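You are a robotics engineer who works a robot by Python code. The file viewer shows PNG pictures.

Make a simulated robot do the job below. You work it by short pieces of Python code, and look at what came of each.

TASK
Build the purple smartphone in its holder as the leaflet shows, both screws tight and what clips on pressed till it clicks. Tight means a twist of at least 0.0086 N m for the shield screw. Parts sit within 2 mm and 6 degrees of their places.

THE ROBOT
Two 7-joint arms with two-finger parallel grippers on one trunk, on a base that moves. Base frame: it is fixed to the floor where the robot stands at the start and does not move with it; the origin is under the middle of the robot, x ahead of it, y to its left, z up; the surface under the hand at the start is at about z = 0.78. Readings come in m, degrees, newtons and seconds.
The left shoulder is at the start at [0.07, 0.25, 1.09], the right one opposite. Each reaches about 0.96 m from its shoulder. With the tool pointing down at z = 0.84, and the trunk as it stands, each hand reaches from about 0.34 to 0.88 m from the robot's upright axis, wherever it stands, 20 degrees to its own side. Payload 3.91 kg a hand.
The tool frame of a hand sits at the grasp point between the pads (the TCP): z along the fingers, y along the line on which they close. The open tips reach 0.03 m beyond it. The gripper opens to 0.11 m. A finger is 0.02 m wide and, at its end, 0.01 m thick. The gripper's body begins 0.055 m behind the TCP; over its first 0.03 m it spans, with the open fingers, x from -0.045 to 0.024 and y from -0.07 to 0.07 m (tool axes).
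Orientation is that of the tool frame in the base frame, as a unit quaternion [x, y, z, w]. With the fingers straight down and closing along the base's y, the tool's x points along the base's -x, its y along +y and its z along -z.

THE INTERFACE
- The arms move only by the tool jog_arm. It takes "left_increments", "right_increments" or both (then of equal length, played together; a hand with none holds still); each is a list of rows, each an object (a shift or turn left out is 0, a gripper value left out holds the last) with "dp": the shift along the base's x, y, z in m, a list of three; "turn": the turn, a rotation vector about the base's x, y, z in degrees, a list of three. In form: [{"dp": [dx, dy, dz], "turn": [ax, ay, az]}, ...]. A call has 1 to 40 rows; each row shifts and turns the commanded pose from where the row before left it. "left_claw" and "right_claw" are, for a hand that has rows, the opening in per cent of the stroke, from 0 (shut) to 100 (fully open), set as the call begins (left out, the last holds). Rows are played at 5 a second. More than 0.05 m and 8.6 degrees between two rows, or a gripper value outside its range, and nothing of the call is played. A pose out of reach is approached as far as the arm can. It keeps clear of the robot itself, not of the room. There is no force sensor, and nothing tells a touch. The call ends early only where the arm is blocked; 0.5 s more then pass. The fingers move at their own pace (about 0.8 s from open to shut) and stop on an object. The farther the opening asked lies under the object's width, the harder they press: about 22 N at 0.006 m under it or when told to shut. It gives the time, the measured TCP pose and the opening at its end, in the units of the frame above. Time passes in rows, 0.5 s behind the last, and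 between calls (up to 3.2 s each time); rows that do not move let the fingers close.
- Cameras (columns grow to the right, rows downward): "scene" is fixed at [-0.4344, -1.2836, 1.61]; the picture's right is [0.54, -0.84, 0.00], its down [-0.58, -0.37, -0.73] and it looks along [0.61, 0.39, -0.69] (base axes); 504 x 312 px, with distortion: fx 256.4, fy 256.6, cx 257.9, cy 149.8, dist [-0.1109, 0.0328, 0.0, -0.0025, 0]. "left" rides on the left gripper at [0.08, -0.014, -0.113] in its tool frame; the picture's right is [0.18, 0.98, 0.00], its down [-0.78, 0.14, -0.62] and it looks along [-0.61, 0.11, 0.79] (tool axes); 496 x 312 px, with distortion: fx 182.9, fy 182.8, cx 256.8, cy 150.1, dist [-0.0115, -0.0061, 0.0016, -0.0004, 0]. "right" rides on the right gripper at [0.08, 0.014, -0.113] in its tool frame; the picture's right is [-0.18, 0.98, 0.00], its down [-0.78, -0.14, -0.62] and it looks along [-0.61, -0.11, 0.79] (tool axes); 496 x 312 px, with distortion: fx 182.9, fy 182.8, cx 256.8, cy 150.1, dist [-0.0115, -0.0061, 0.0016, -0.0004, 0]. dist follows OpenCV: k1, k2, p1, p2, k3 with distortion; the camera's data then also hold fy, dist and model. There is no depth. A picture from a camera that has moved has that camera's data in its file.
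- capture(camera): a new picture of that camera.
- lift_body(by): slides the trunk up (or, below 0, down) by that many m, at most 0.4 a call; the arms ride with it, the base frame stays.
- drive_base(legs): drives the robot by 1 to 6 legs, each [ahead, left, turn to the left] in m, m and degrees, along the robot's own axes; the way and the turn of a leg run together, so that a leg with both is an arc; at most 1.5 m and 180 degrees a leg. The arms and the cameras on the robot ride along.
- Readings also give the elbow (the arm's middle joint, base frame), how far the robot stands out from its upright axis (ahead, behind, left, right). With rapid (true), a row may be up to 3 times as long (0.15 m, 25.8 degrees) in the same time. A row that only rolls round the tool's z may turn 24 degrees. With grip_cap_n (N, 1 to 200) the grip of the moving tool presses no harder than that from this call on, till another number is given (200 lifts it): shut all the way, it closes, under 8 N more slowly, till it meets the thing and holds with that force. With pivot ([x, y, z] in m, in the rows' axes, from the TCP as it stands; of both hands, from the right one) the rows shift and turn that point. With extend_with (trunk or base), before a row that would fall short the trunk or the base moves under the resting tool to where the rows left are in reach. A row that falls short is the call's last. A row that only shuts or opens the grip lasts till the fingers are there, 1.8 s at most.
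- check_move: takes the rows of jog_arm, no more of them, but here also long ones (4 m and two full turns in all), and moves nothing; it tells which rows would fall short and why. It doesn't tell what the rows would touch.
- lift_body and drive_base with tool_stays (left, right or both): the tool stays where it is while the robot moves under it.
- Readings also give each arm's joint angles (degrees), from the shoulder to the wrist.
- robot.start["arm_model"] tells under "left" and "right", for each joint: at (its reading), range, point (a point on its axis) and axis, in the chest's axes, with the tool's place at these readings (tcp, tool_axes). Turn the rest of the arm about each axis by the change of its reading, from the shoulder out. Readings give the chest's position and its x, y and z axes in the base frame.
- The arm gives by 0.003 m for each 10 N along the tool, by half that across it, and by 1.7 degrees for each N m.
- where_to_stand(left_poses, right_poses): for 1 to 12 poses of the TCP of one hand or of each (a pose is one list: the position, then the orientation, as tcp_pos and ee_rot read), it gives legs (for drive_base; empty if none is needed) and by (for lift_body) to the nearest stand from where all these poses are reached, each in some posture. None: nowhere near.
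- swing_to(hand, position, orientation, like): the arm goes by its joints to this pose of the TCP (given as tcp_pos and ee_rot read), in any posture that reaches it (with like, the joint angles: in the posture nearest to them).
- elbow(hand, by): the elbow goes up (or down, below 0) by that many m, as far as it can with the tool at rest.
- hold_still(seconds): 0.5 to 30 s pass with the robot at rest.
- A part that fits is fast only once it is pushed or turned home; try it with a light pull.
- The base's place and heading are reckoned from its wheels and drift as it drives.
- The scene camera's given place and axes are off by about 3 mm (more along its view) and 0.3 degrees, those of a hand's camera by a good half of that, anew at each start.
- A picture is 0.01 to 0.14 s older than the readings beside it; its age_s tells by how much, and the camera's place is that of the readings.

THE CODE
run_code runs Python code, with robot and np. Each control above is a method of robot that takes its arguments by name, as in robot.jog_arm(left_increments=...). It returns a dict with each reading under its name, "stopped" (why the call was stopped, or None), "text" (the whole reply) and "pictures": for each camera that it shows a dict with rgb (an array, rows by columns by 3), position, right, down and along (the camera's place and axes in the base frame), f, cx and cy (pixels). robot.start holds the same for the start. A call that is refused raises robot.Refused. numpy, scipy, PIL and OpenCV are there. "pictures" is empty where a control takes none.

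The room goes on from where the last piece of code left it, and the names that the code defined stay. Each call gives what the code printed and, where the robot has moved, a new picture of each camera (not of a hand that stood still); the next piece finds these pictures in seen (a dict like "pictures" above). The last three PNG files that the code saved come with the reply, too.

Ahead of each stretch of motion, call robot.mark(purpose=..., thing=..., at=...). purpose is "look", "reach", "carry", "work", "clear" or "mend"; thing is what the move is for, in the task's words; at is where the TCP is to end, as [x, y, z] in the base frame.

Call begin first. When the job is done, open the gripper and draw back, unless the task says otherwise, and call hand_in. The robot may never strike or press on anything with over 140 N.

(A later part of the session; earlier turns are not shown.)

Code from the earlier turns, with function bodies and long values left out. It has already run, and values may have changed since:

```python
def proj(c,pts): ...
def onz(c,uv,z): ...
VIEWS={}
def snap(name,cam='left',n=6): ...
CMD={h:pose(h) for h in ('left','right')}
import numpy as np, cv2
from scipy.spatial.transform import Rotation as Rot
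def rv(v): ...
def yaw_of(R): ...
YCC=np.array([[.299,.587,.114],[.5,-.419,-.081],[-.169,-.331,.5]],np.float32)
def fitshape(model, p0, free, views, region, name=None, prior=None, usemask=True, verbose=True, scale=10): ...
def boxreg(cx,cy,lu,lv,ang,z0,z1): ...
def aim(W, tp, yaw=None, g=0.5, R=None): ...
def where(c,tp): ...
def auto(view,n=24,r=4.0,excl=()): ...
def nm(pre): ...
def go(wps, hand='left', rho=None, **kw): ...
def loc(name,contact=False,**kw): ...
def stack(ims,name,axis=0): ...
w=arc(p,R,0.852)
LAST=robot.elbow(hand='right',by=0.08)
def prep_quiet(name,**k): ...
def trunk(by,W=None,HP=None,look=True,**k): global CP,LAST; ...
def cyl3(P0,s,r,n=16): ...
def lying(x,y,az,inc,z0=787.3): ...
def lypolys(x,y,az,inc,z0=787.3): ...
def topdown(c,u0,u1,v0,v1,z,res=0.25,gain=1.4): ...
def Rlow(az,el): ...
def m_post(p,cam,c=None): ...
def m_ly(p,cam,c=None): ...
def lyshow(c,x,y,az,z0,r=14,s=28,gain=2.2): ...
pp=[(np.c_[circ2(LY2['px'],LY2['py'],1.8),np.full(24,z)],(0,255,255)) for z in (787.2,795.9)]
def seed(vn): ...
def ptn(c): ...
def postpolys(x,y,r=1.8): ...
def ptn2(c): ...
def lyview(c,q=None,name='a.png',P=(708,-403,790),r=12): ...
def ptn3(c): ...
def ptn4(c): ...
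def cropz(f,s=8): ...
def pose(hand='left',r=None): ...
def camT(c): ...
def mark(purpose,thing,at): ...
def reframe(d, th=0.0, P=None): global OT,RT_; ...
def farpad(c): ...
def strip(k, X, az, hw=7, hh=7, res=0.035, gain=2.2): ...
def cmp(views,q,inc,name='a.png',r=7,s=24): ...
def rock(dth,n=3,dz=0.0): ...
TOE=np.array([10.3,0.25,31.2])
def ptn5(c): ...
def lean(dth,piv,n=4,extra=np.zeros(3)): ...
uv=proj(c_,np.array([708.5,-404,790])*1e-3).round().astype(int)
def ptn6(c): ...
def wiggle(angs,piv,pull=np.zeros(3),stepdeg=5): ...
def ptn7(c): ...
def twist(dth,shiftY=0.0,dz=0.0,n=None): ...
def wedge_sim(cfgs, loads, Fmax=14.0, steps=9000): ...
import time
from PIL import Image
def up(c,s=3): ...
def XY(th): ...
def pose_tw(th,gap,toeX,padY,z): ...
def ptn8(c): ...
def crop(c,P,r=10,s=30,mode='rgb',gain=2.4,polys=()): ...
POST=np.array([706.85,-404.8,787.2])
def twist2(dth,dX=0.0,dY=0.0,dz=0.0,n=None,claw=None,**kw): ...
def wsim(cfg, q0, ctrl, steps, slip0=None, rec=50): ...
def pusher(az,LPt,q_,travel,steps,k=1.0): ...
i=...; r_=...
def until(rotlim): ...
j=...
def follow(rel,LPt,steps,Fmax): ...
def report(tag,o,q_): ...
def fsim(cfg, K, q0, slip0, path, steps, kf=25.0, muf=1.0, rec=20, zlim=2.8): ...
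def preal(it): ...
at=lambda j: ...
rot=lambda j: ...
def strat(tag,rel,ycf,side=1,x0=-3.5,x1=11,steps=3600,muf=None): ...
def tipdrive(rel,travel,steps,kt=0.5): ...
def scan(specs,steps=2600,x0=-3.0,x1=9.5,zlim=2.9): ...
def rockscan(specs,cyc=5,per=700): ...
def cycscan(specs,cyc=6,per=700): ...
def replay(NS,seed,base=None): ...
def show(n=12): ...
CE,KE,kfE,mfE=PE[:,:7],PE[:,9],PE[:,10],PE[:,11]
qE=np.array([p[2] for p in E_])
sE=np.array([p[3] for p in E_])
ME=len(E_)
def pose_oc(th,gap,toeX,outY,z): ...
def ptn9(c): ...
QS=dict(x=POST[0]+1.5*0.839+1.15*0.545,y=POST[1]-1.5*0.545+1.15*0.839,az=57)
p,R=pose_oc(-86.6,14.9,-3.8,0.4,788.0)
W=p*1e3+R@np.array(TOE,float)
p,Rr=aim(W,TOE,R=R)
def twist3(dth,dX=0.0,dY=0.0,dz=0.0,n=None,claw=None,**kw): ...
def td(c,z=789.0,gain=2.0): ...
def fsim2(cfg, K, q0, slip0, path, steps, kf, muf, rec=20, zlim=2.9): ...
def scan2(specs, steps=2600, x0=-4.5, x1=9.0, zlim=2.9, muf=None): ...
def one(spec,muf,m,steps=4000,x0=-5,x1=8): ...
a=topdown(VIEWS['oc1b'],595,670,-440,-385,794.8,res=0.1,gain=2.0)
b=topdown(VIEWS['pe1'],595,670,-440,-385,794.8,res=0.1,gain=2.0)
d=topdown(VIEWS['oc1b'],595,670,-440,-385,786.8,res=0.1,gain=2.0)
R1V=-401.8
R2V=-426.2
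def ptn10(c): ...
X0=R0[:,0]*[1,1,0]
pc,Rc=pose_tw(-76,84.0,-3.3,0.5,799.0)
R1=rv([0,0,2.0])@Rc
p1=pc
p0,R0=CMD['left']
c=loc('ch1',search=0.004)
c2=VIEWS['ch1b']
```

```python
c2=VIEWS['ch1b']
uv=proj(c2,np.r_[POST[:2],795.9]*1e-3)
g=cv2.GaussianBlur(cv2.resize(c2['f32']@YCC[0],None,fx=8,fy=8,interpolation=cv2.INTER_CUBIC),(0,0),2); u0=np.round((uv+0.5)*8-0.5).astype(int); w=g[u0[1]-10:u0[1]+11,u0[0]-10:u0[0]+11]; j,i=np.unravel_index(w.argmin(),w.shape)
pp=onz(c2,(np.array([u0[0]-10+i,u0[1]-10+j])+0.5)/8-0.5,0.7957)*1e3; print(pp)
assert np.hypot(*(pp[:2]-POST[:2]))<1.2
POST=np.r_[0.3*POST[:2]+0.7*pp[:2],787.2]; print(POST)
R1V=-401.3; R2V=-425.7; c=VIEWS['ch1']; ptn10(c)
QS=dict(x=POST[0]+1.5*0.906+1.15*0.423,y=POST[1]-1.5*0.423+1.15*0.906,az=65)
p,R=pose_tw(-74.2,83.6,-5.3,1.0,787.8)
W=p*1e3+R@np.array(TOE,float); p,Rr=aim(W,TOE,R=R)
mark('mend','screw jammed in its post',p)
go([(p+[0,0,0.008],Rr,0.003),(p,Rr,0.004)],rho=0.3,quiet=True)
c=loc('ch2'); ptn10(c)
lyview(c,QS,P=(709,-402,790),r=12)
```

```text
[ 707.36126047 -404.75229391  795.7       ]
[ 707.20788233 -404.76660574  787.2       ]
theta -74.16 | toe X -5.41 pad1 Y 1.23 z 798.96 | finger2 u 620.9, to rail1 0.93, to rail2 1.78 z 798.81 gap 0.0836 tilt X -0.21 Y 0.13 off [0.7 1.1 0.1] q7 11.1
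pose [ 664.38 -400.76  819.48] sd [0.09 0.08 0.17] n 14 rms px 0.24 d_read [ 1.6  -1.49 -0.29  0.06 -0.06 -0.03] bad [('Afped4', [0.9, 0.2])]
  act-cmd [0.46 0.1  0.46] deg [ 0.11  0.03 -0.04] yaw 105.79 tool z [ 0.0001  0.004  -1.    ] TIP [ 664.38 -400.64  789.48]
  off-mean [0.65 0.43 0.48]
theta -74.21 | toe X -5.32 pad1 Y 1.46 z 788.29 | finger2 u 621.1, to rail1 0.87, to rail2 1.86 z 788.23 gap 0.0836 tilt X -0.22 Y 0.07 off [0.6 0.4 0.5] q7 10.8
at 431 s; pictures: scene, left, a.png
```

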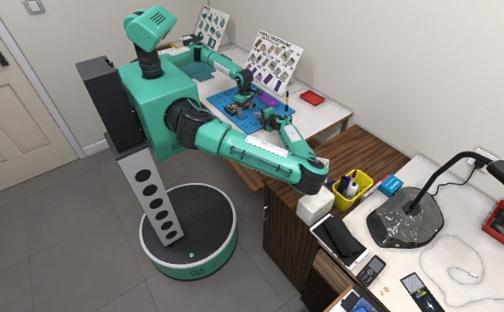

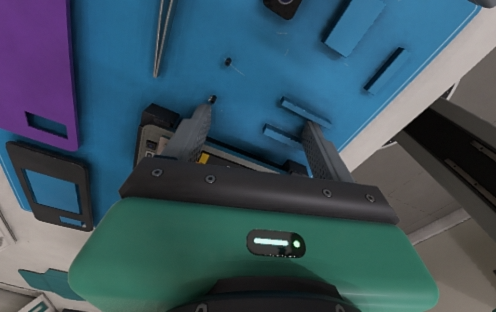

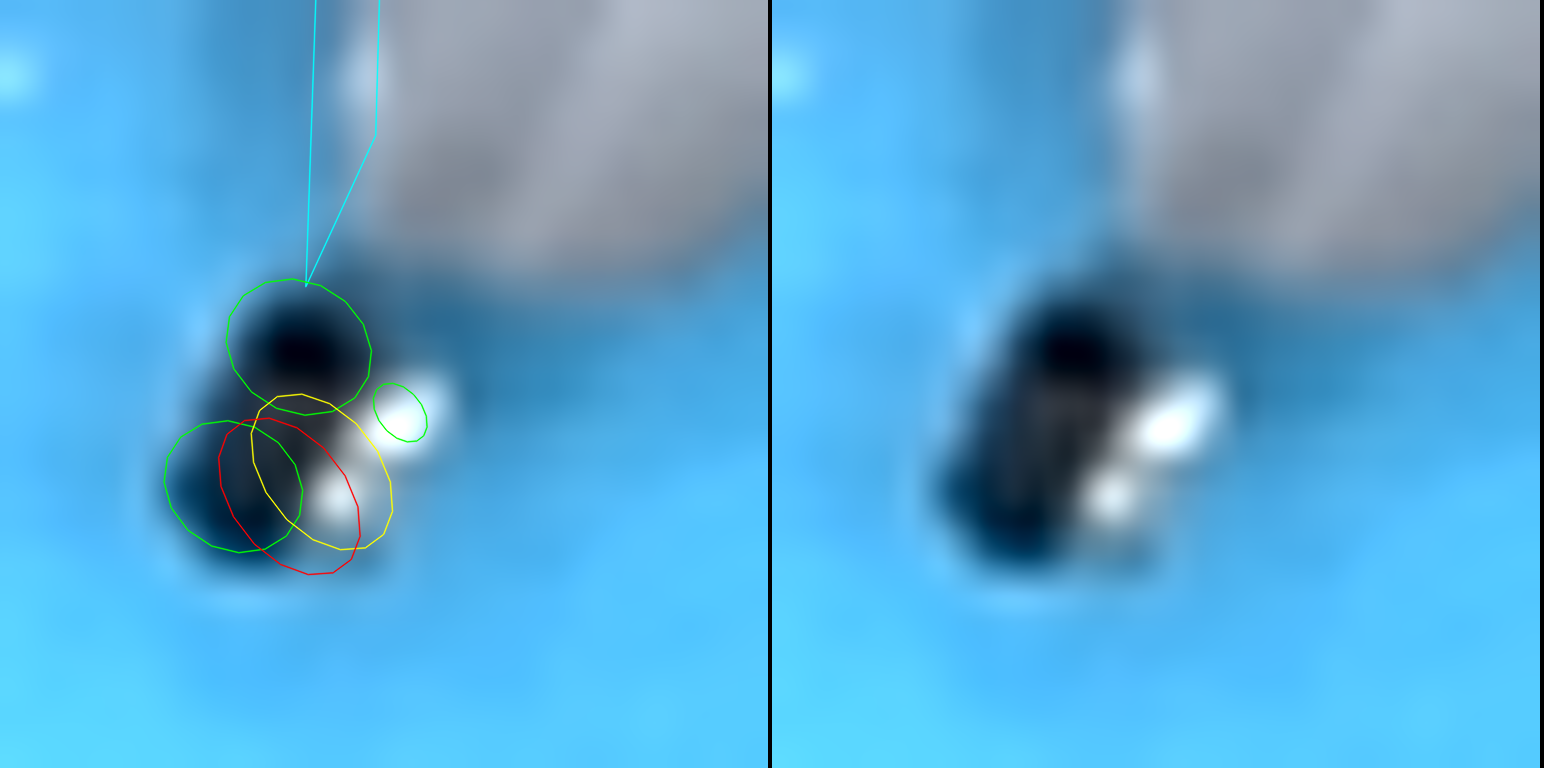

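```python
RCM=[c['Rt'].copy()]; GC=[83.6]; DR0=(c['p']-c['tcp'])*1e3
def push(dth=0.0,dX=0.0,dY=0.0,dz=0.0,roll=0.0,pitch=0.0,gap=None,n=None,**kw):
    p0,R0=CMD['left']; X=R0[:,0]*[1,1,0]; X/=np.linalg.norm(X); Y=np.array([-X[1],X[0],0]); w=np.array([0,0,dth])+roll*X+pitch*Y
    n=n or max(1,int(np.ceil(max(abs(dth)/1.5,abs(dY)/2.0,abs(dz)/2.0)))); wps=[]
    for k in range(1,n+1): wps.append((p0+(X*dX+Y*dY)*1e-3*k/n+[0,0,dz*1e-3*min(1,(k+1)/n)],rv(w*k/n)@R0))
    if gap is not None: GC[0]=gap
    go(wps,quiet=True,claw=None if gap is None else gap/1.104,**kw); RCM[0]=rv(w)@RCM[0]
    c=prep_quiet(nm('ch'),contact=True,search=0.004); ptn10(c)
    e=Rot.from_matrix(RCM[0]@c['Rt'].T).as_rotvec(degrees=True); o=-c['off']; g=c['gap']*1e3
    G_=np.clip(3.7*(GC[0]-g),-22,22); P=2.5*(o@Y)
    print('  held: twist %.2f roll %.2f pitch %.2f | lag X %.1f Y %.1f z %.1f | Fx~%.0f  G %.0f P %.0f Fy~%.0f press %.0f'%(-e[2],e@X,e@Y,o@X,o@Y,-o[2],-e[2]/1.7/g*1e3+1.25*(o@X),G_,P,G_+P/2,-3.3*o[2]),'dread',((c['p']-c['tcp'])*1e3-DR0).round(1),'yaw vs read %.2f'%(yaw_of(c['R'])-yaw_of(c['Rt'])),LAST['stopped'])
    return c
c=push(-5.0,dX=0.6,dz=-2.4,roll=0.2)
lyview(c,QS,P=(709,-402,790),r=12)
```

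```text
theta -77.41 | toe X -0.98 pad1 Y 1.20 z 787.30 | finger2 u 621.6, to rail1 0.47, to rail2 2.53 z 787.22 gap 0.0841 tilt X 0.05 Y 0.05 off [ 1.2 -1.   1.8] q7 7.5
  held: twist 1.68 roll 0.13 pitch 0.24 | lag X -1.3 Y -0.9 z 1.8 | Fx~10  G -2 P -2 Fy~-3 press 6 dread [ 0.5 -0.4 -0.2] yaw vs read 0.14 None
at 432 s; pictures: scene, left, a.png
```

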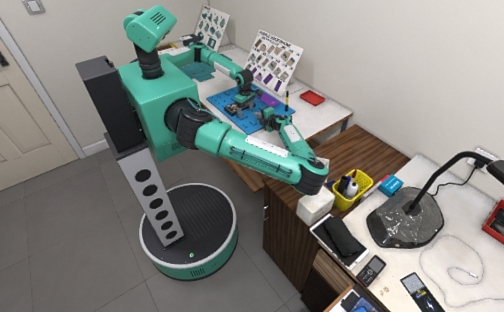

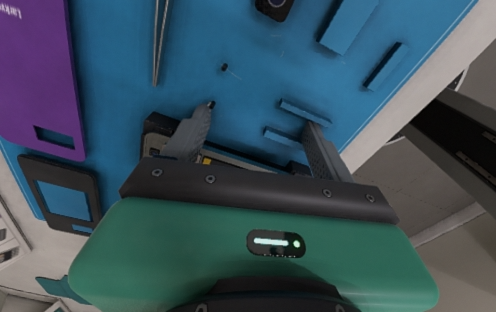

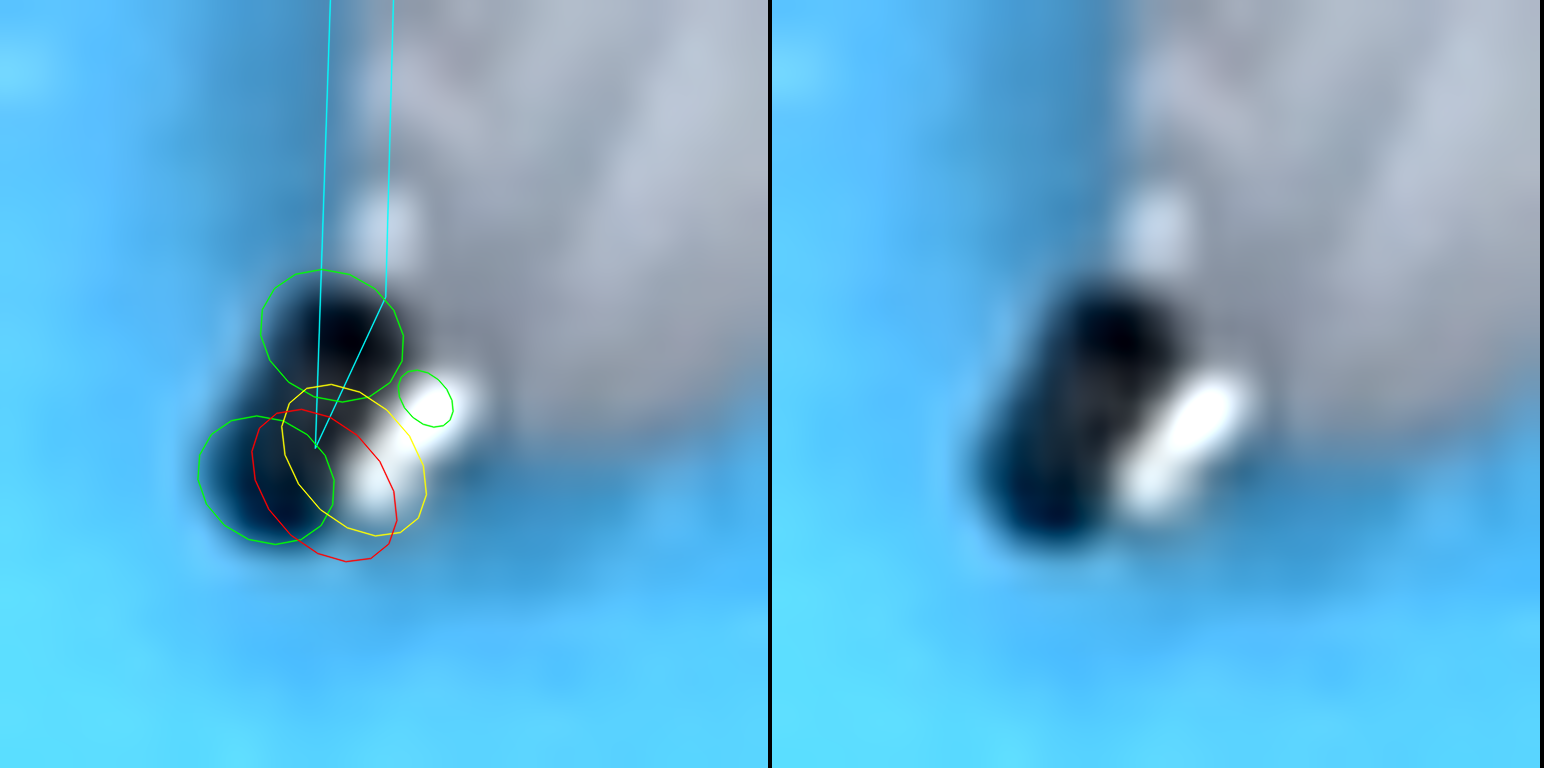

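```python
c=push(-3.2,dX=1.2,dY=1.0,roll=0.3)
c=push(-0.8,dX=0.3,dY=1.5,dz=-1.5,roll=0.4,gap=88.0)
lyview(c,QS,P=(709,-402,790),r=12)
```

```text
theta -77.97 | toe X -0.26 pad1 Y 1.37 z 787.41 | finger2 u 621.7, to rail1 0.37, to rail2 2.68 z 787.16 gap 0.0844 tilt X 0.01 Y 0.16 off [ 0.1 -0.4  1.8] q7 6.9
  held: twist 4.39 roll 0.34 pitch 0.16 | lag X -0.4 Y -0.0 z 1.8 | Fx~30  G -3 P -0 Fy~-3 press 6 dread [ 0.2 -0.7 -0.3] yaw vs read 0.07 None
theta -78.26 | toe X 0.10 pad1 Y 2.21 z 787.47 | finger2 u 621.7, to rail1 0.30, to rail2 2.78 z 787.28 gap 0.0853 tilt X 0.03 Y 0.12 off [-1.  -0.4  3.4] q7 6.3
  held: twist 4.78 roll 0.90 pitch 0.34 | lag X -0.2 Y 1.0 z 3.4 | Fx~33  G 10 P 3 Fy~11 press 11 dread [ 0.3 -0.   0.3] yaw vs read 0.19 None
at 433 s; pictures: scene, a.png
```

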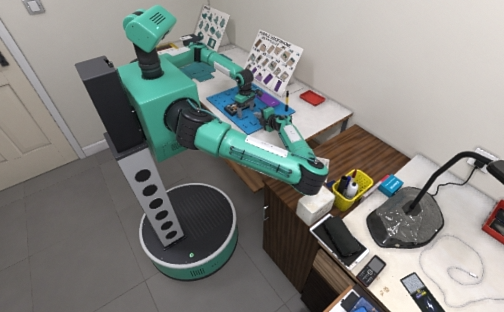

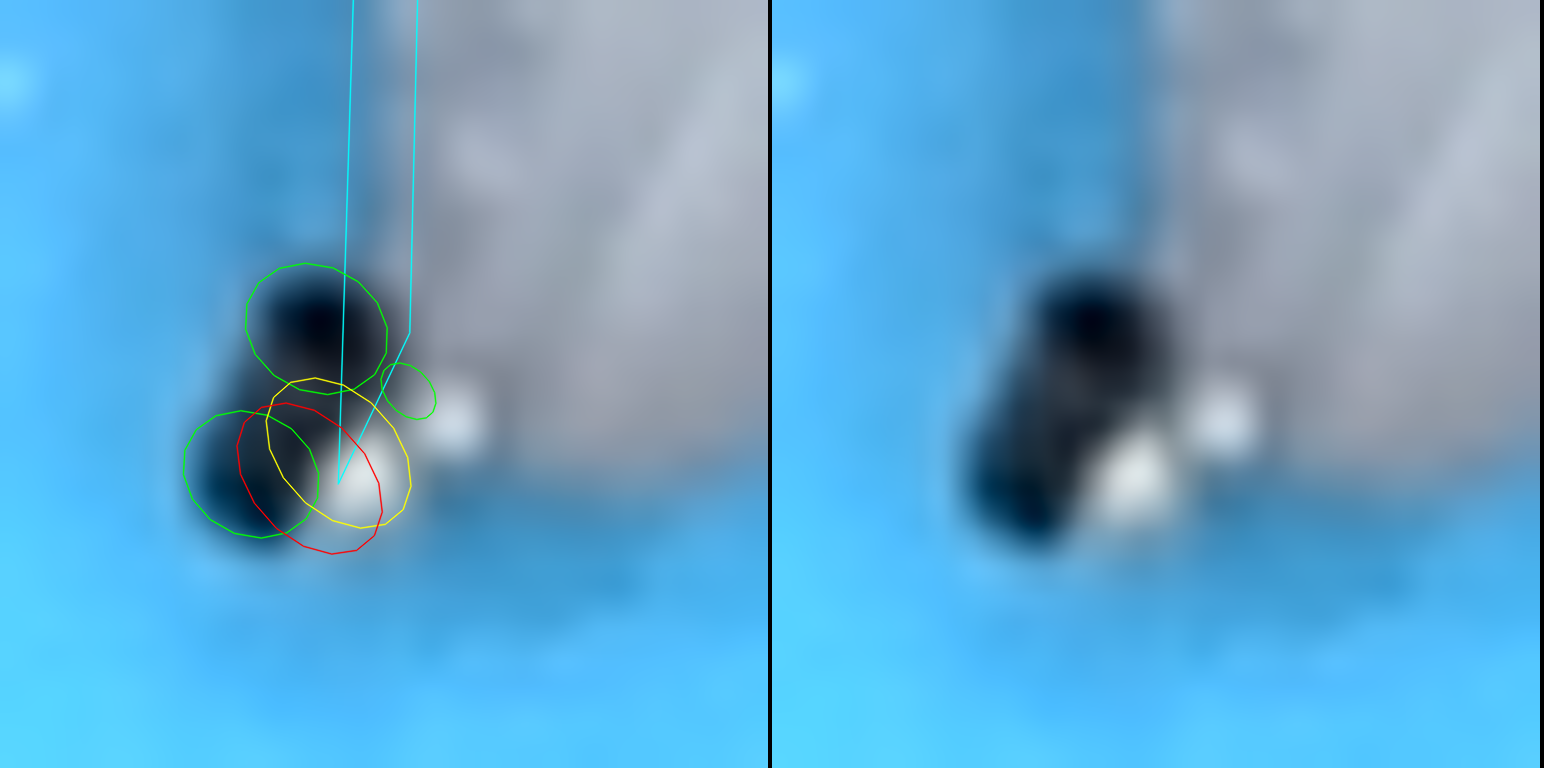

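```python
c=push(-1.7,dX=0.5,dY=1.0,dz=-2.6,roll=0.6)
c=push(-0.6,dX=0.3,dY=2.5,dz=-1.0,roll=0.3,gap=93.5)
lyview(c,QS,P=(709,-402,790),r=12)
```

```text
theta -79.34 | toe X 1.65 pad1 Y 2.50 z 787.36 | finger2 u 621.8, to rail1 0.25, to rail2 2.94 z 787.06 gap 0.0858 tilt X 0.00 Y 0.20 off [-1.7 -0.9  5.9] q7 5.2
  held: twist 5.42 roll 1.34 pitch 0.18 | lag X -0.5 Y 1.8 z 5.9 | Fx~37  G 8 P 5 Fy~10 press 19 dread [ 0.2 -1.2 -0.1] yaw vs read 0.16 None
theta -84.20 | toe X 8.88 pad1 Y 9.93 z 787.43 | finger2 u 622.1, to rail1 0.34, to rail2 3.45 z 786.76 gap 0.0943 tilt X 0.17 Y 0.38 off [-0.2 -4.4  6.7] q7 0.3
  held: twist 1.38 roll 1.48 pitch 0.30 | lag X -4.3 Y 1.0 z 6.7 | Fx~3  G -3 P 2 Fy~-2 press 22 dread [ 0.5 -0.3 -0.5] yaw vs read -0.06 None
at 435 s; pictures: scene, left, a.png
```

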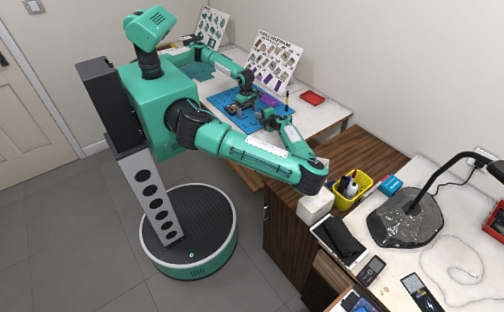

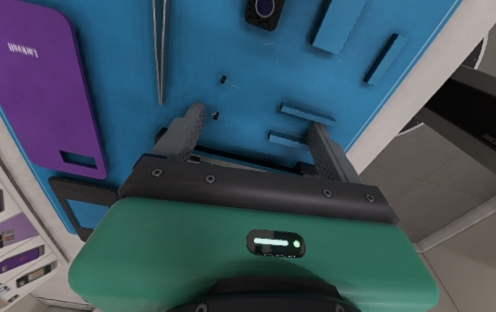

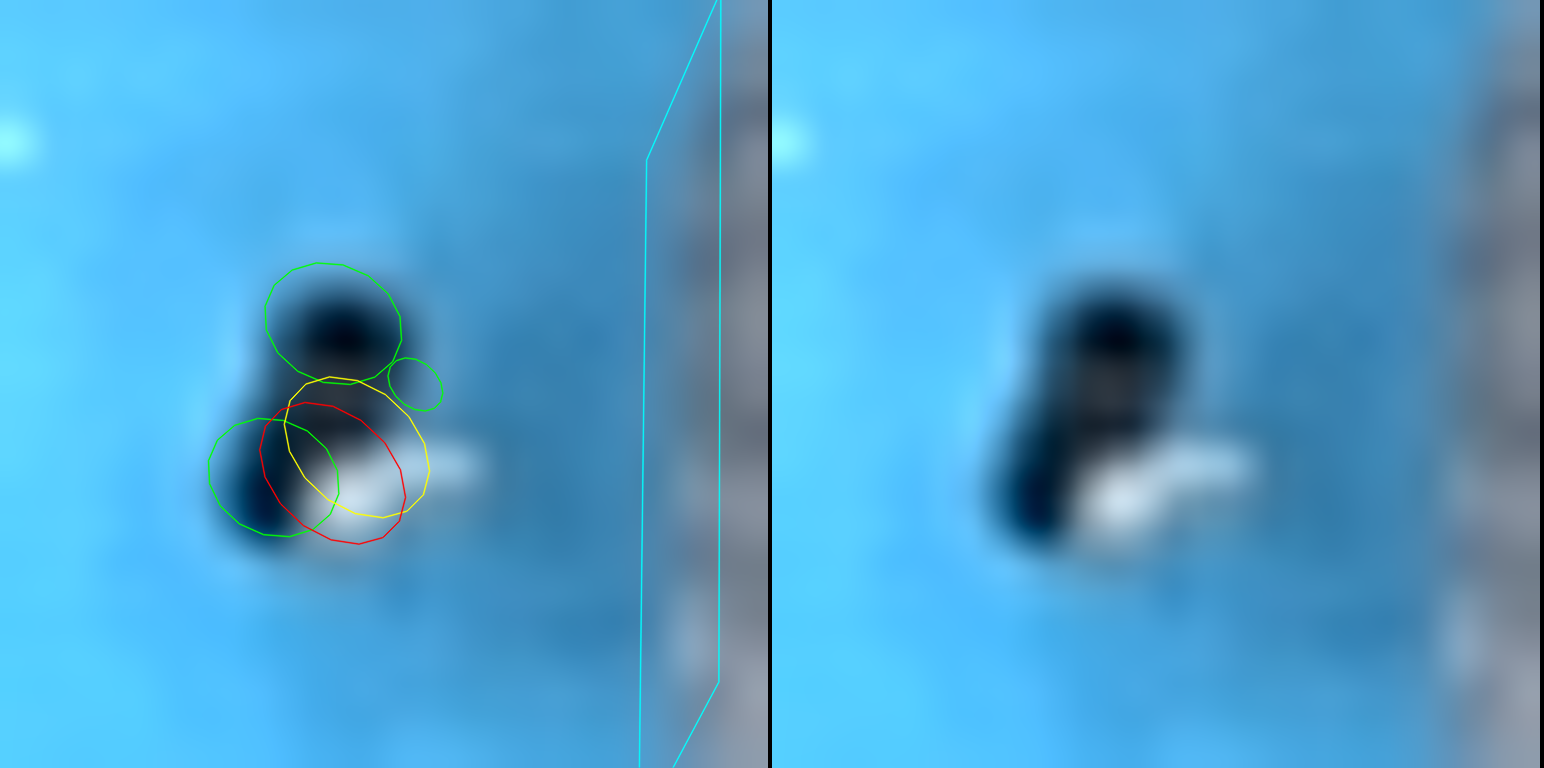

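```python
c2=snap('ch9b',n=30)
for k in ('position','right','down','along','p','R'): c2[k]=c[k]
ks=[k for k in VIEWS if k.startswith('ch')]; print(ks)
def td(c,z=789.5,gain=2.0):
    im=topdown(c,700,716,-412,-396,z,res=0.035,gain=gain); P=lambda x,y:(int((-396-y)/0.035),int((716-x)/0.035))
    cv2.circle(im,P(*POST[:2]),int(1.8/0.035),(0,255,0),1); cv2.circle(im,P(*POST[:2]),int(5/0.035),(0,255,0),1)
    for a in range(-30,91,30): cv2.line(im,P(*(POST[:2]+5.6*XY(a)[0][:2])),P(*(POST[:2]+6.4*XY(a)[0][:2])),(255,255,0),1)
    g=c['gap']*500; cv2.polylines(im,[np.array([P(*where(c,[x,0.25-g-y,29])[:2]) for x,y in ((5,0),(10.3,0),(10.3,4.5),(5,4.5))])],False,(0,255,255),1)
    return im
a=[td(VIEWS[k]) for k in ks[1:5]]; b=[td(VIEWS[k]) for k in ks[5:9]]
while len(b)<4: b.append(b[-1]*0)
Image.fromarray(np.concatenate([np.concatenate(a,1),np.concatenate(b,1)],0)).save('a.png')
```

```text
['ch1', 'ch1b', 'ch2', 'ch_161', 'ch_162', 'ch_163', 'ch_164', 'ch_165', 'ch9b']
at 435 s; pictures: a.png
```

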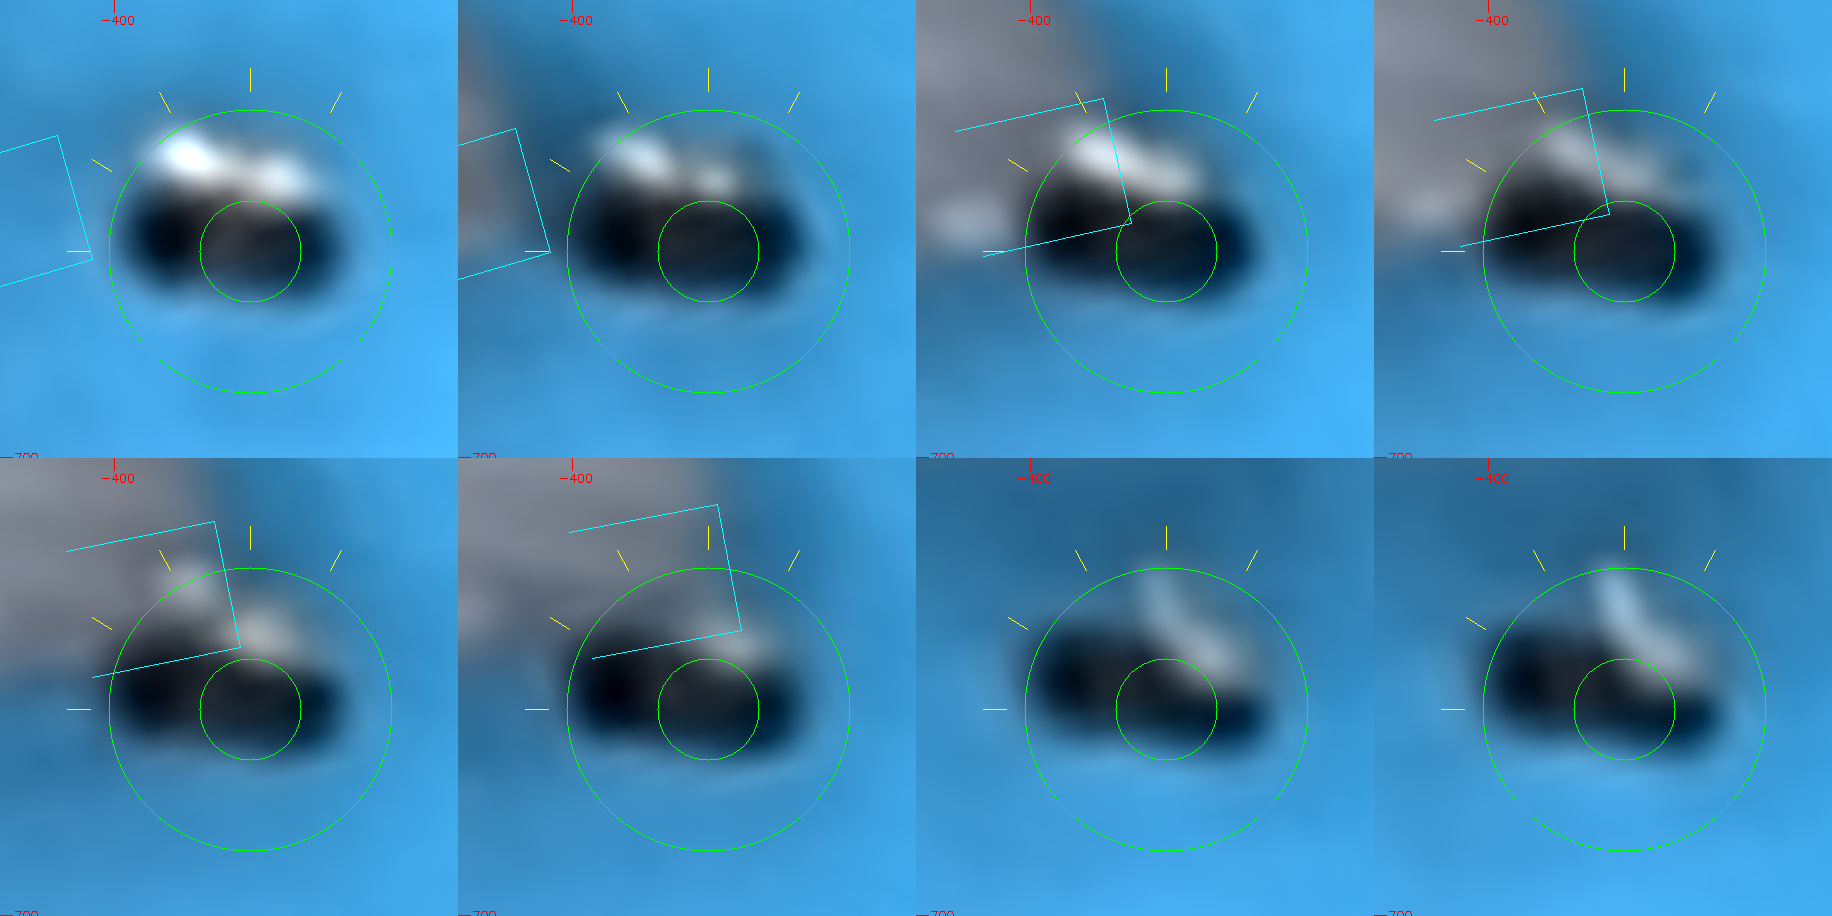

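```python
mark('mend','screw jammed in its post',CMD['left'][0])
QS=dict(x=POST[0]+1.5*np.cos(np.radians(-65))+1.15*np.cos(np.radians(25)),y=POST[1]+1.5*np.sin(np.radians(-65))+1.15*np.sin(np.radians(25)),az=25)
c=push(9.6,dX=-1.4,dY=-1.0,dz=4.0,roll=-0.9,pitch=-0.2,n=4)
assert (where(c,[10.3,0.25-c['gap']*500,31.2])-POST)@c['R'][:,0]<-1.8
c=push(0,dY=-5.5,gap=83.4,n=2)
lyview(c,QS,P=(709,-403,790),r=12)
```

```text
theta -76.04 | toe X -2.83 pad1 Y 11.20 z 787.11 | finger2 u 621.9, to rail1 0.54, to rail2 2.33 z 787.04 gap 0.0933 tilt X -0.02 Y 0.04 off [0.7 0.8 2.7] q7 7.8
  held: twist -0.25 roll 0.85 pitch 0.29 | lag X 0.7 Y -0.8 z 2.7 | Fx~-1  G 1 P -2 Fy~-0 press 9 dread [ 0.1 -1.1 -0.2] yaw vs read 0.14 None
theta -76.00 | toe X -2.27 pad1 Y 2.26 z 787.60 | finger2 u 624.6, to rail1 0.49, to rail2 2.37 z 786.87 gap 0.0817 tilt X -0.12 Y 0.52 off [2.9 0.7 2.9] q7 8.9
  held: twist -0.25 roll 0.39 pitch 0.15 | lag X -0.0 Y -3.0 z 2.9 | Fx~-2  G 6 P -8 Fy~3 press 10 dread [ 0.5 -0.3  0.8] yaw vs read 0.17 None
at 437 s; pictures: scene, left, a.png
```

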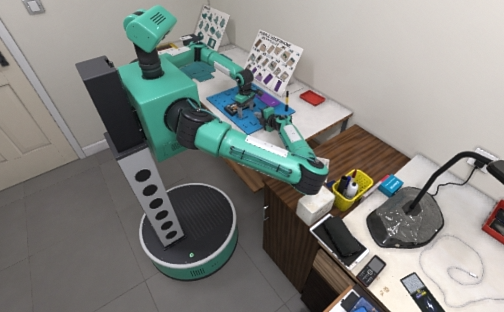

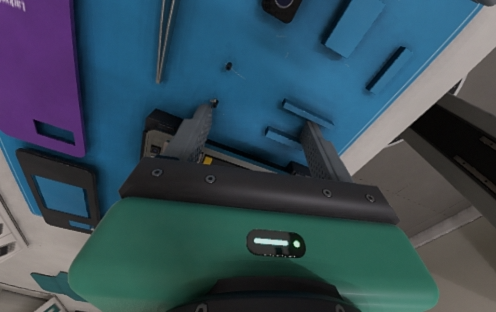

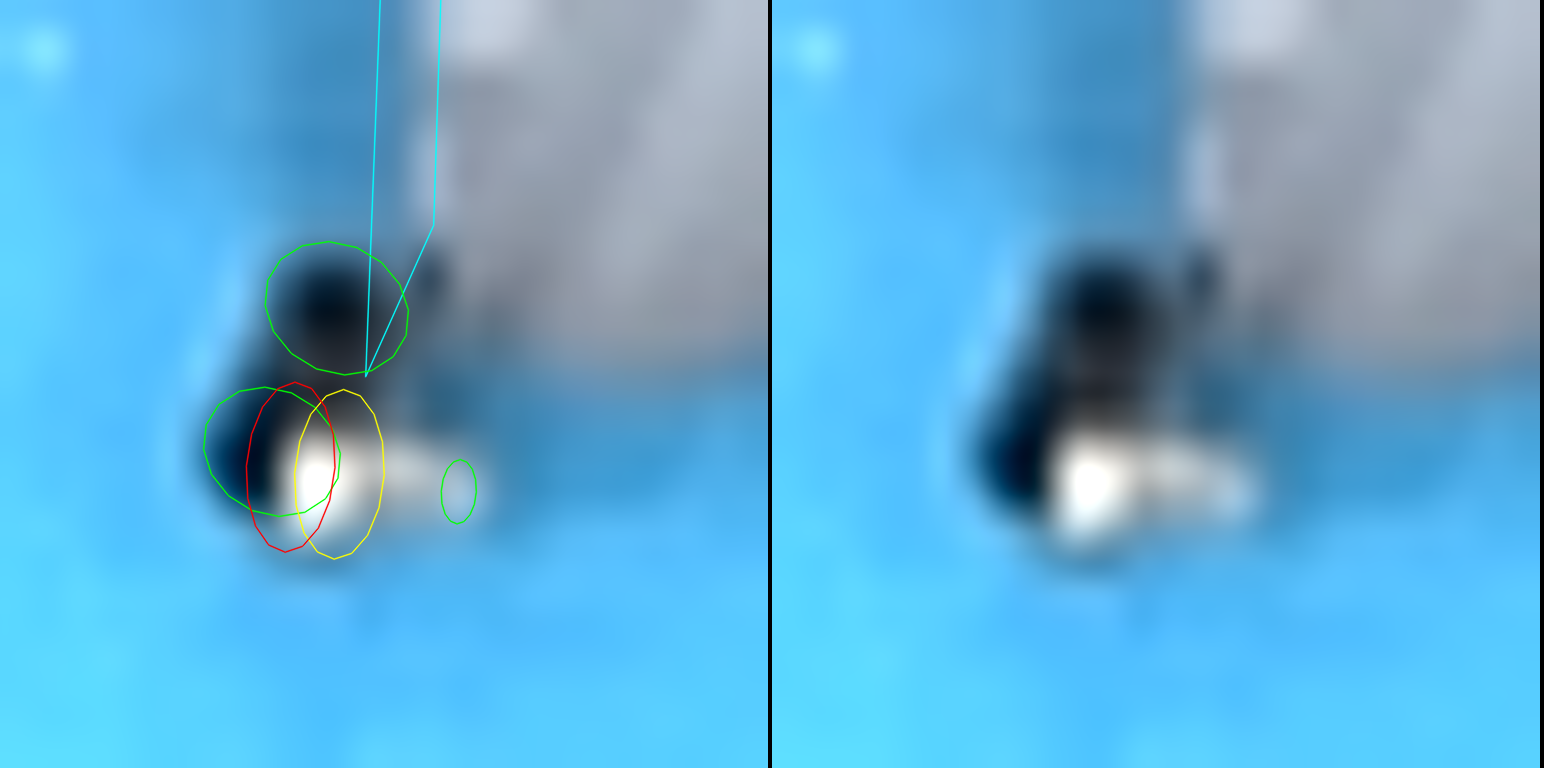

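```python
c=push(-3.4,dX=1.7,roll=-0.45,dz=-0.5)
c=push(-3.6,dX=0.7,dz=-1.5,roll=0.2)
lyview(c,QS,P=(709,-403,790),r=12)
```

```text
theta -78.63 | toe X 1.68 pad1 Y 2.08 z 787.56 | finger2 u 624.3, to rail1 0.83, to rail2 2.29 z 787.20 gap 0.0828 tilt X -0.02 Y 0.24 off [2.9 0.3 3.5] q7 6.2
  held: twist 0.56 roll 0.28 pitch 0.13 | lag X -0.4 Y -2.9 z 3.5 | Fx~3  G 2 P -7 Fy~-1 press 12 dread [ 0.2 -0.  -0.2] yaw vs read 0.14 None
theta -79.60 | toe X 2.64 pad1 Y 2.09 z 787.38 | finger2 u 624.3, to rail1 0.42, to rail2 2.79 z 786.95 gap 0.0831 tilt X 0.00 Y 0.29 off [2.8 0.7 4.8] q7 5.1
  held: twist 3.10 roll 0.39 pitch 0.21 | lag X 0.1 Y -2.9 z 4.8 | Fx~22  G 1 P -7 Fy~-2 press 16 dread [ 0.2  0.  -0.4] yaw vs read 0.23 None
at 439 s; pictures: scene, left, a.png
```

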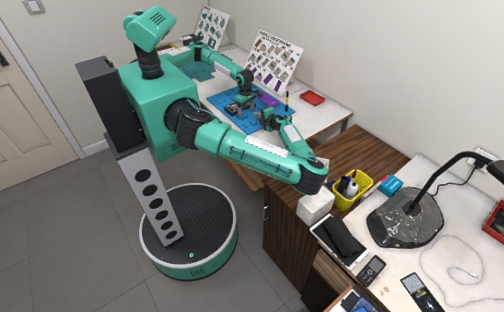

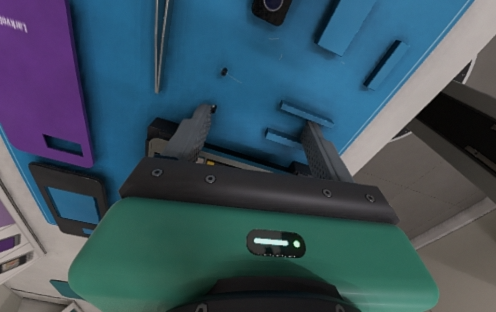

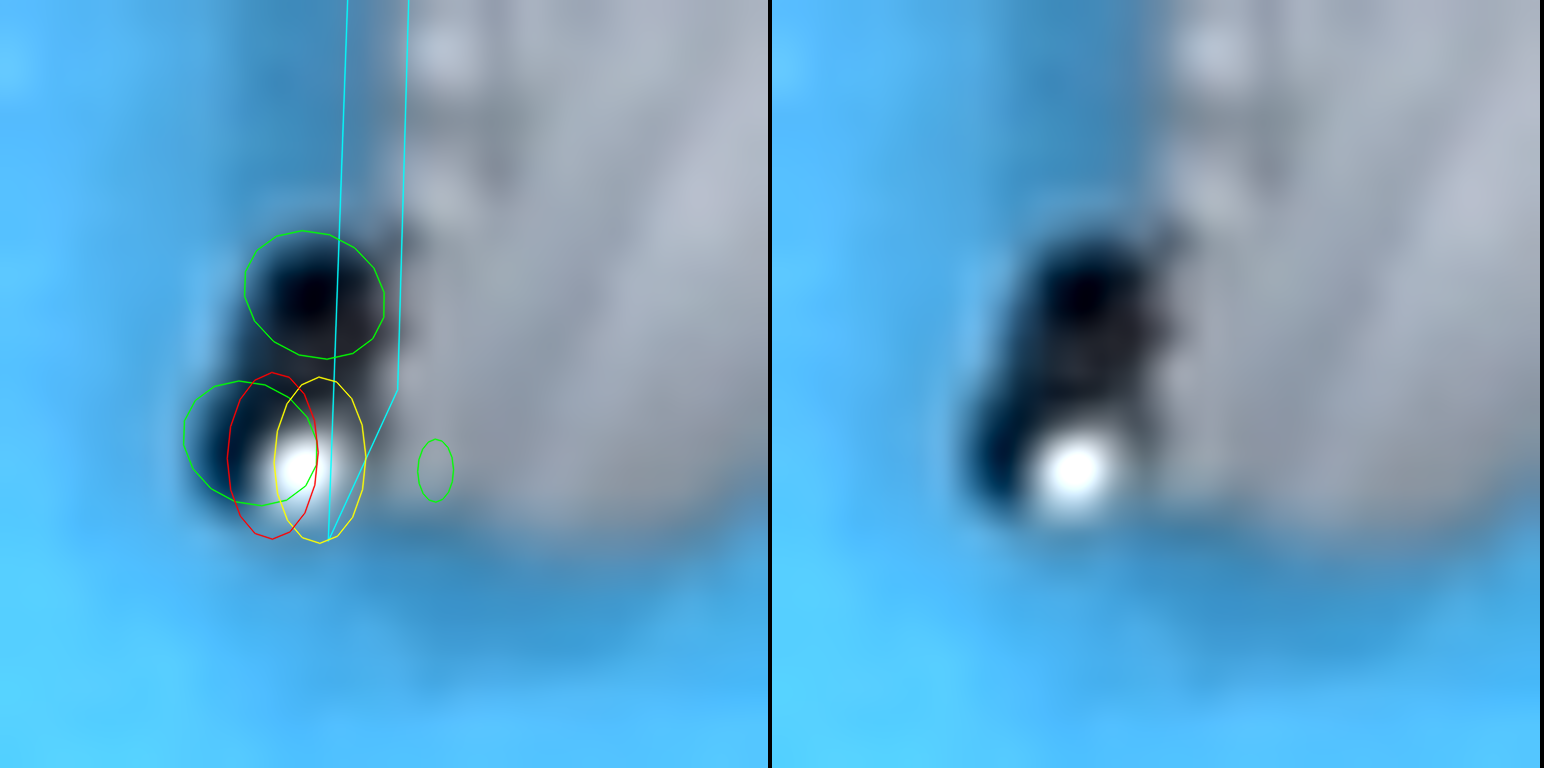

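```python
c=push(-4.2,dX=0.7,dY=3.0,dz=-1.2,roll=0.4)
lyview(c,QS,P=(709,-404,790),r=12)
```

```text
theta -80.16 | toe X 3.26 pad1 Y 2.08 z 787.29 | finger2 u 624.3, to rail1 0.24, to rail2 3.04 z 786.89 gap 0.0832 tilt X 0.10 Y 0.26 off [-0.2  0.7  5.9] q7 4.3
  held: twist 6.81 roll 0.80 pitch 0.21 | lag X 0.7 Y 0.1 z 5.9 | Fx~49  G 1 P 0 Fy~1 press 20 dread [ 0.2  0.  -0.4] yaw vs read 0.15 None
at 440 s; pictures: scene, a.png
```

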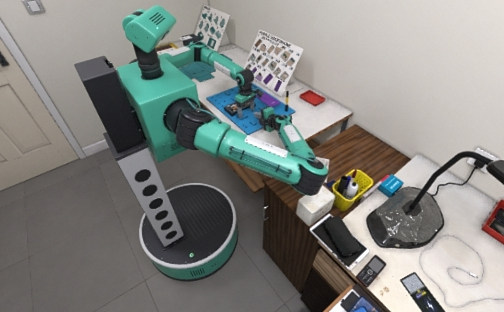

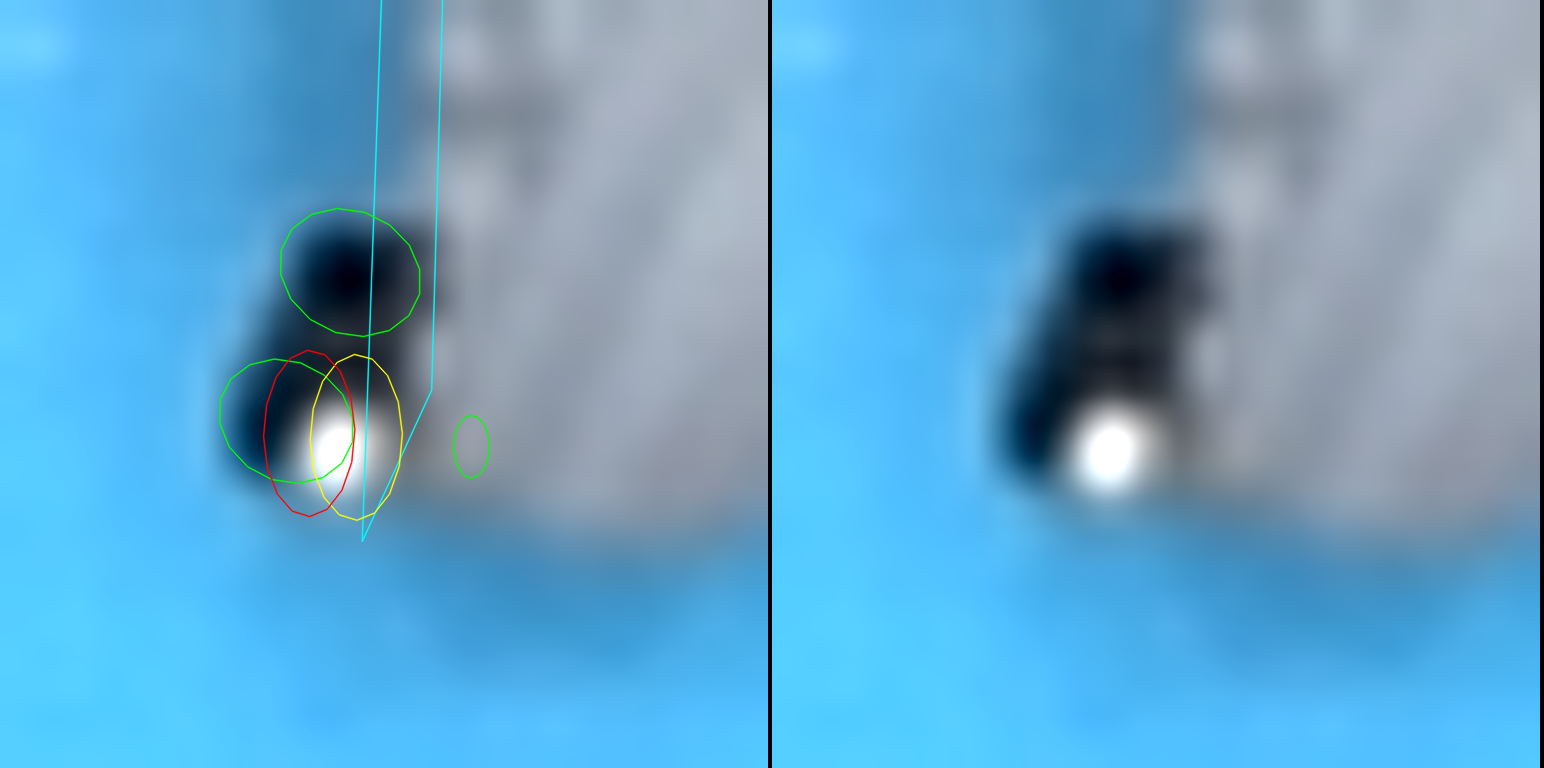

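```python
c=push(-3.0,dX=0.5,dY=0.5,dz=-2.0,roll=0.5,gap=86.5)
lyview(c,QS,P=(709,-404,790),r=12)
```

```text
theta -88.32 | toe X 15.30 pad1 Y 4.96 z 787.07 | finger2 u 624.6, to rail1 0.58, to rail2 3.83 z 786.72 gap 0.0875 tilt X 0.35 Y 0.18 off [ 0.7 -5.1  7.7] q7 -3.6
  held: twist 1.65 roll 1.47 pitch 0.44 | lag X -5.2 Y 0.1 z 7.7 | Fx~5  G -4 P 0 Fy~-4 press 25 dread [ 0.1 -0.8  0.7] yaw vs read 0.15 None
at 441 s; pictures: scene, left, a.png
```

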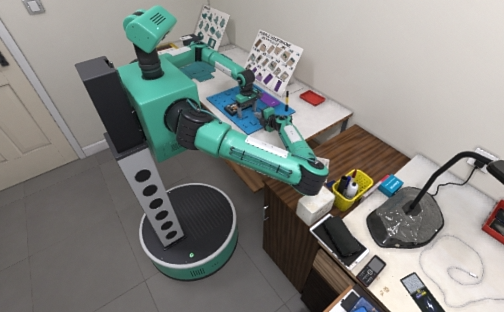

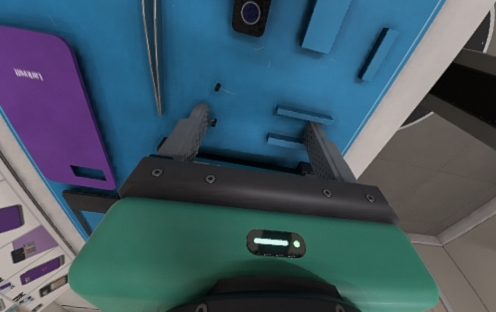

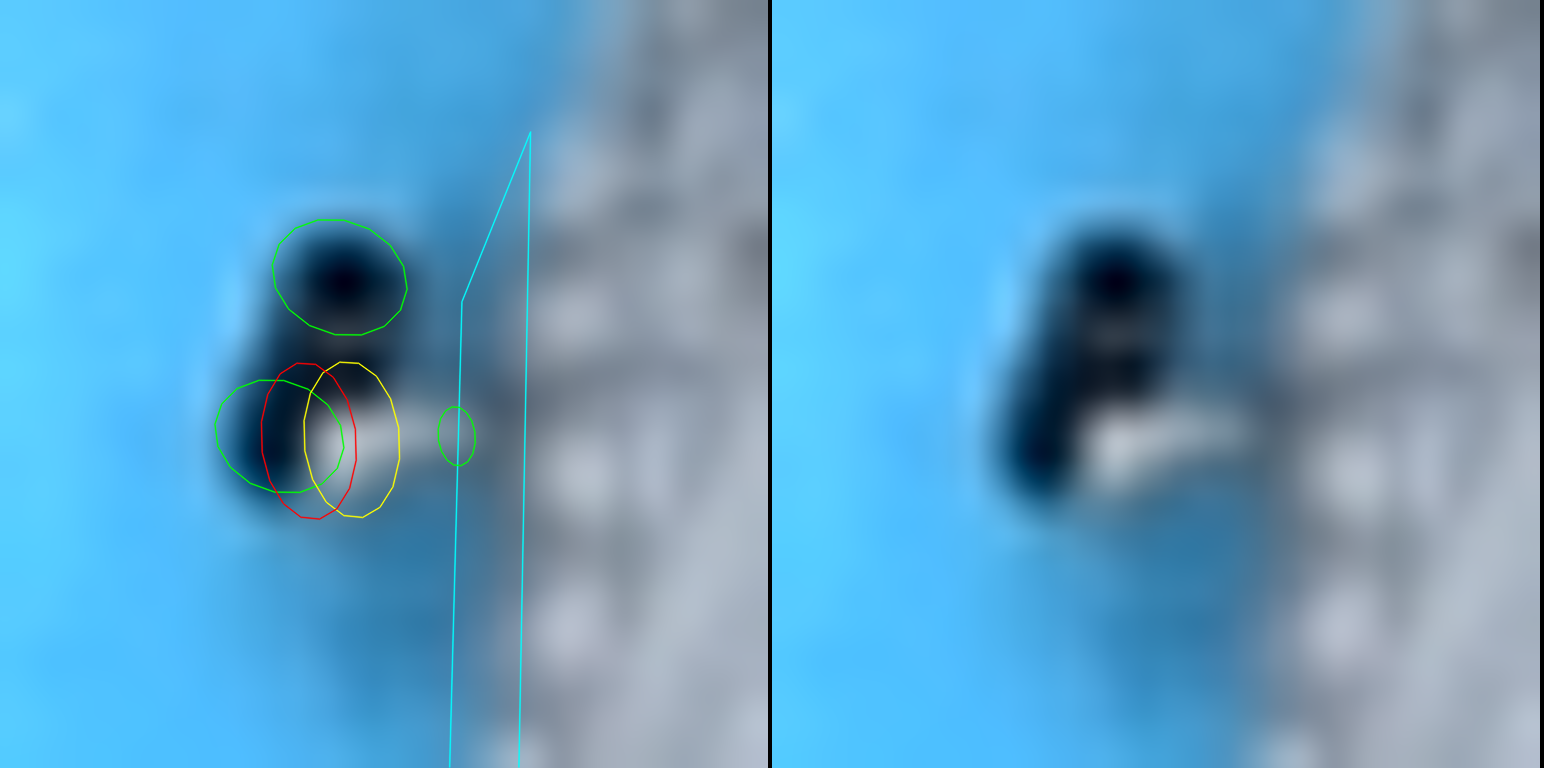

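```python
c=push(1.6,dX=4.5,dY=2.0,dz=6.5,roll=-1.4,pitch=-0.3,gap=90.5,n=3)
def followscan(specs,steps=5000,Fmax=70):
    n=len(specs); rep=lambda a:np.concatenate([a]*n); S=np.repeat(np.array(specs,float),ME,0); K_=rep(KE); q0=rep(qE); F=np.zeros(len(S)); prev=[q0[:,2].copy()]
    def f(it,q,ex,ey,tot):
        r=ex*S[:,1:2]+ey*S[:,2:3]; D=ex*np.sin(np.radians(S[:,:1]))+ey*np.cos(np.radians(S[:,:1]))
        w=abs(q[:,2]-prev[0]); prev[0]=q[:,2].copy(); F[:]=np.clip(F+0.06-40*w,0,Fmax); f_=F/K_*(tot>0.01)
        return np.c_[f_[:,None]*D,f_*(r[:,0]*D[:,1]-r[:,1]*D[:,0])]
    q,s,o=wsim(rep(CE),q0,f,steps,rep(sE[:,:,:12]),rec=20)
    for j,sp in enumerate(specs):
        x=o[:,j*ME:(j+1)*ME]; res=[]
        for m in range(ME):
            fr_=np.where(x[:,m,6]<0.02)[0]; e=fr_[0] if len(fr_) else len(x)-1; a=x[e,m,2]
            res.append((len(fr_)>0,(np.hypot(x[:e,m,3],x[:e,m,4])*KE[m]).max(),np.degrees(a-qE[m,2]),x[e,m,:2]@[np.cos(a),np.sin(a)],x[e,m,:2]@[-np.sin(a),np.cos(a)]))
        res=np.array(res); fr_=res[:,0]>0
        print(sp,'freed %d/%d'%(fr_.sum(),ME),'Fmax',np.percentile(res[:,1],[15,50,85]).round(0),'rot out',np.percentile(res[fr_,2],[15,50,85]).round(0) if fr_.any() else None,'| stuck: rot, centre',np.median(res[~fr_,2:],0).round(1) if (~fr_).any() else None)
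t0=time.time()
followscan([(a,0,4.0) for a in (-60,-90,-110,-130,-145,-160,-172,160,135,90,60)])
print(time.time()-t0)
```

```text
theta -88.16 | toe X 15.02 pad1 Y 8.47 z 787.04 | finger2 u 625.0, to rail1 0.53, to rail2 3.86 z 786.88 gap 0.0905 tilt X 0.32 Y 0.06 off [ 0.7 -0.5  1.3] q7 -3.9
  held: twist -0.11 roll 0.15 pitch 0.36 | lag X -0.5 Y -0.7 z 1.3 | Fx~-1  G 0 P -2 Fy~-1 press 4 dread [ 0.3 -0.3 -0. ] yaw vs read 0.48 None
(-60, 0, 4.0) freed 0/40 Fmax [55. 70. 70.] rot out None | stuck: rot, centre [127.    1.7  -0.7]
(-90, 0, 4.0) freed 0/40 Fmax [70. 70. 70.] rot out None | stuck: rot, centre [88.   1.6 -0.7]
(-110, 0, 4.0) freed 0/40 Fmax [70. 70. 70.] rot out None | stuck: rot, centre [63.6  1.6 -0.7]
(-130, 0, 4.0) freed 0/40 Fmax [70. 70. 70.] rot out None | stuck: rot, centre [50.2  1.6 -0.5]
(-145, 0, 4.0) freed 0/40 Fmax [70. 70. 70.] rot out None | stuck: rot, centre [41.9  1.6 -0.3]
(-160, 0, 4.0) freed 0/40 Fmax [70. 70. 70.] rot out None | stuck: rot, centre [10.9  1.5  0.2]
(-172, 0, 4.0) freed 0/40 Fmax [70. 70. 70.] rot out None | stuck: rot, centre [0.5 1.5 0.4]
(160, 0, 4.0) freed 0/40 Fmax [70. 70. 70.] rot out None | stuck: rot, centre [-17.7   1.3   0.6]
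(135, 0, 4.0) freed 0/40 Fmax [62. 70. 70.] rot out None | stuck: rot, centre [-104.8    1.     0.4]
(90, 0, 4.0) freed 16/40 Fmax [52. 65. 70.] rot out [-365. -266. -256.] | stuck: rot, centre [-126.9    0.8    0.7]
(60, 0, 4.0) freed 26/40 Fmax [54. 65. 70.] rot out [-315. -103.  -52.] | stuck: rot, centre [-42.7   1.    1.1]
38.21732044219971
at 445 s; pictures: scene, left
```

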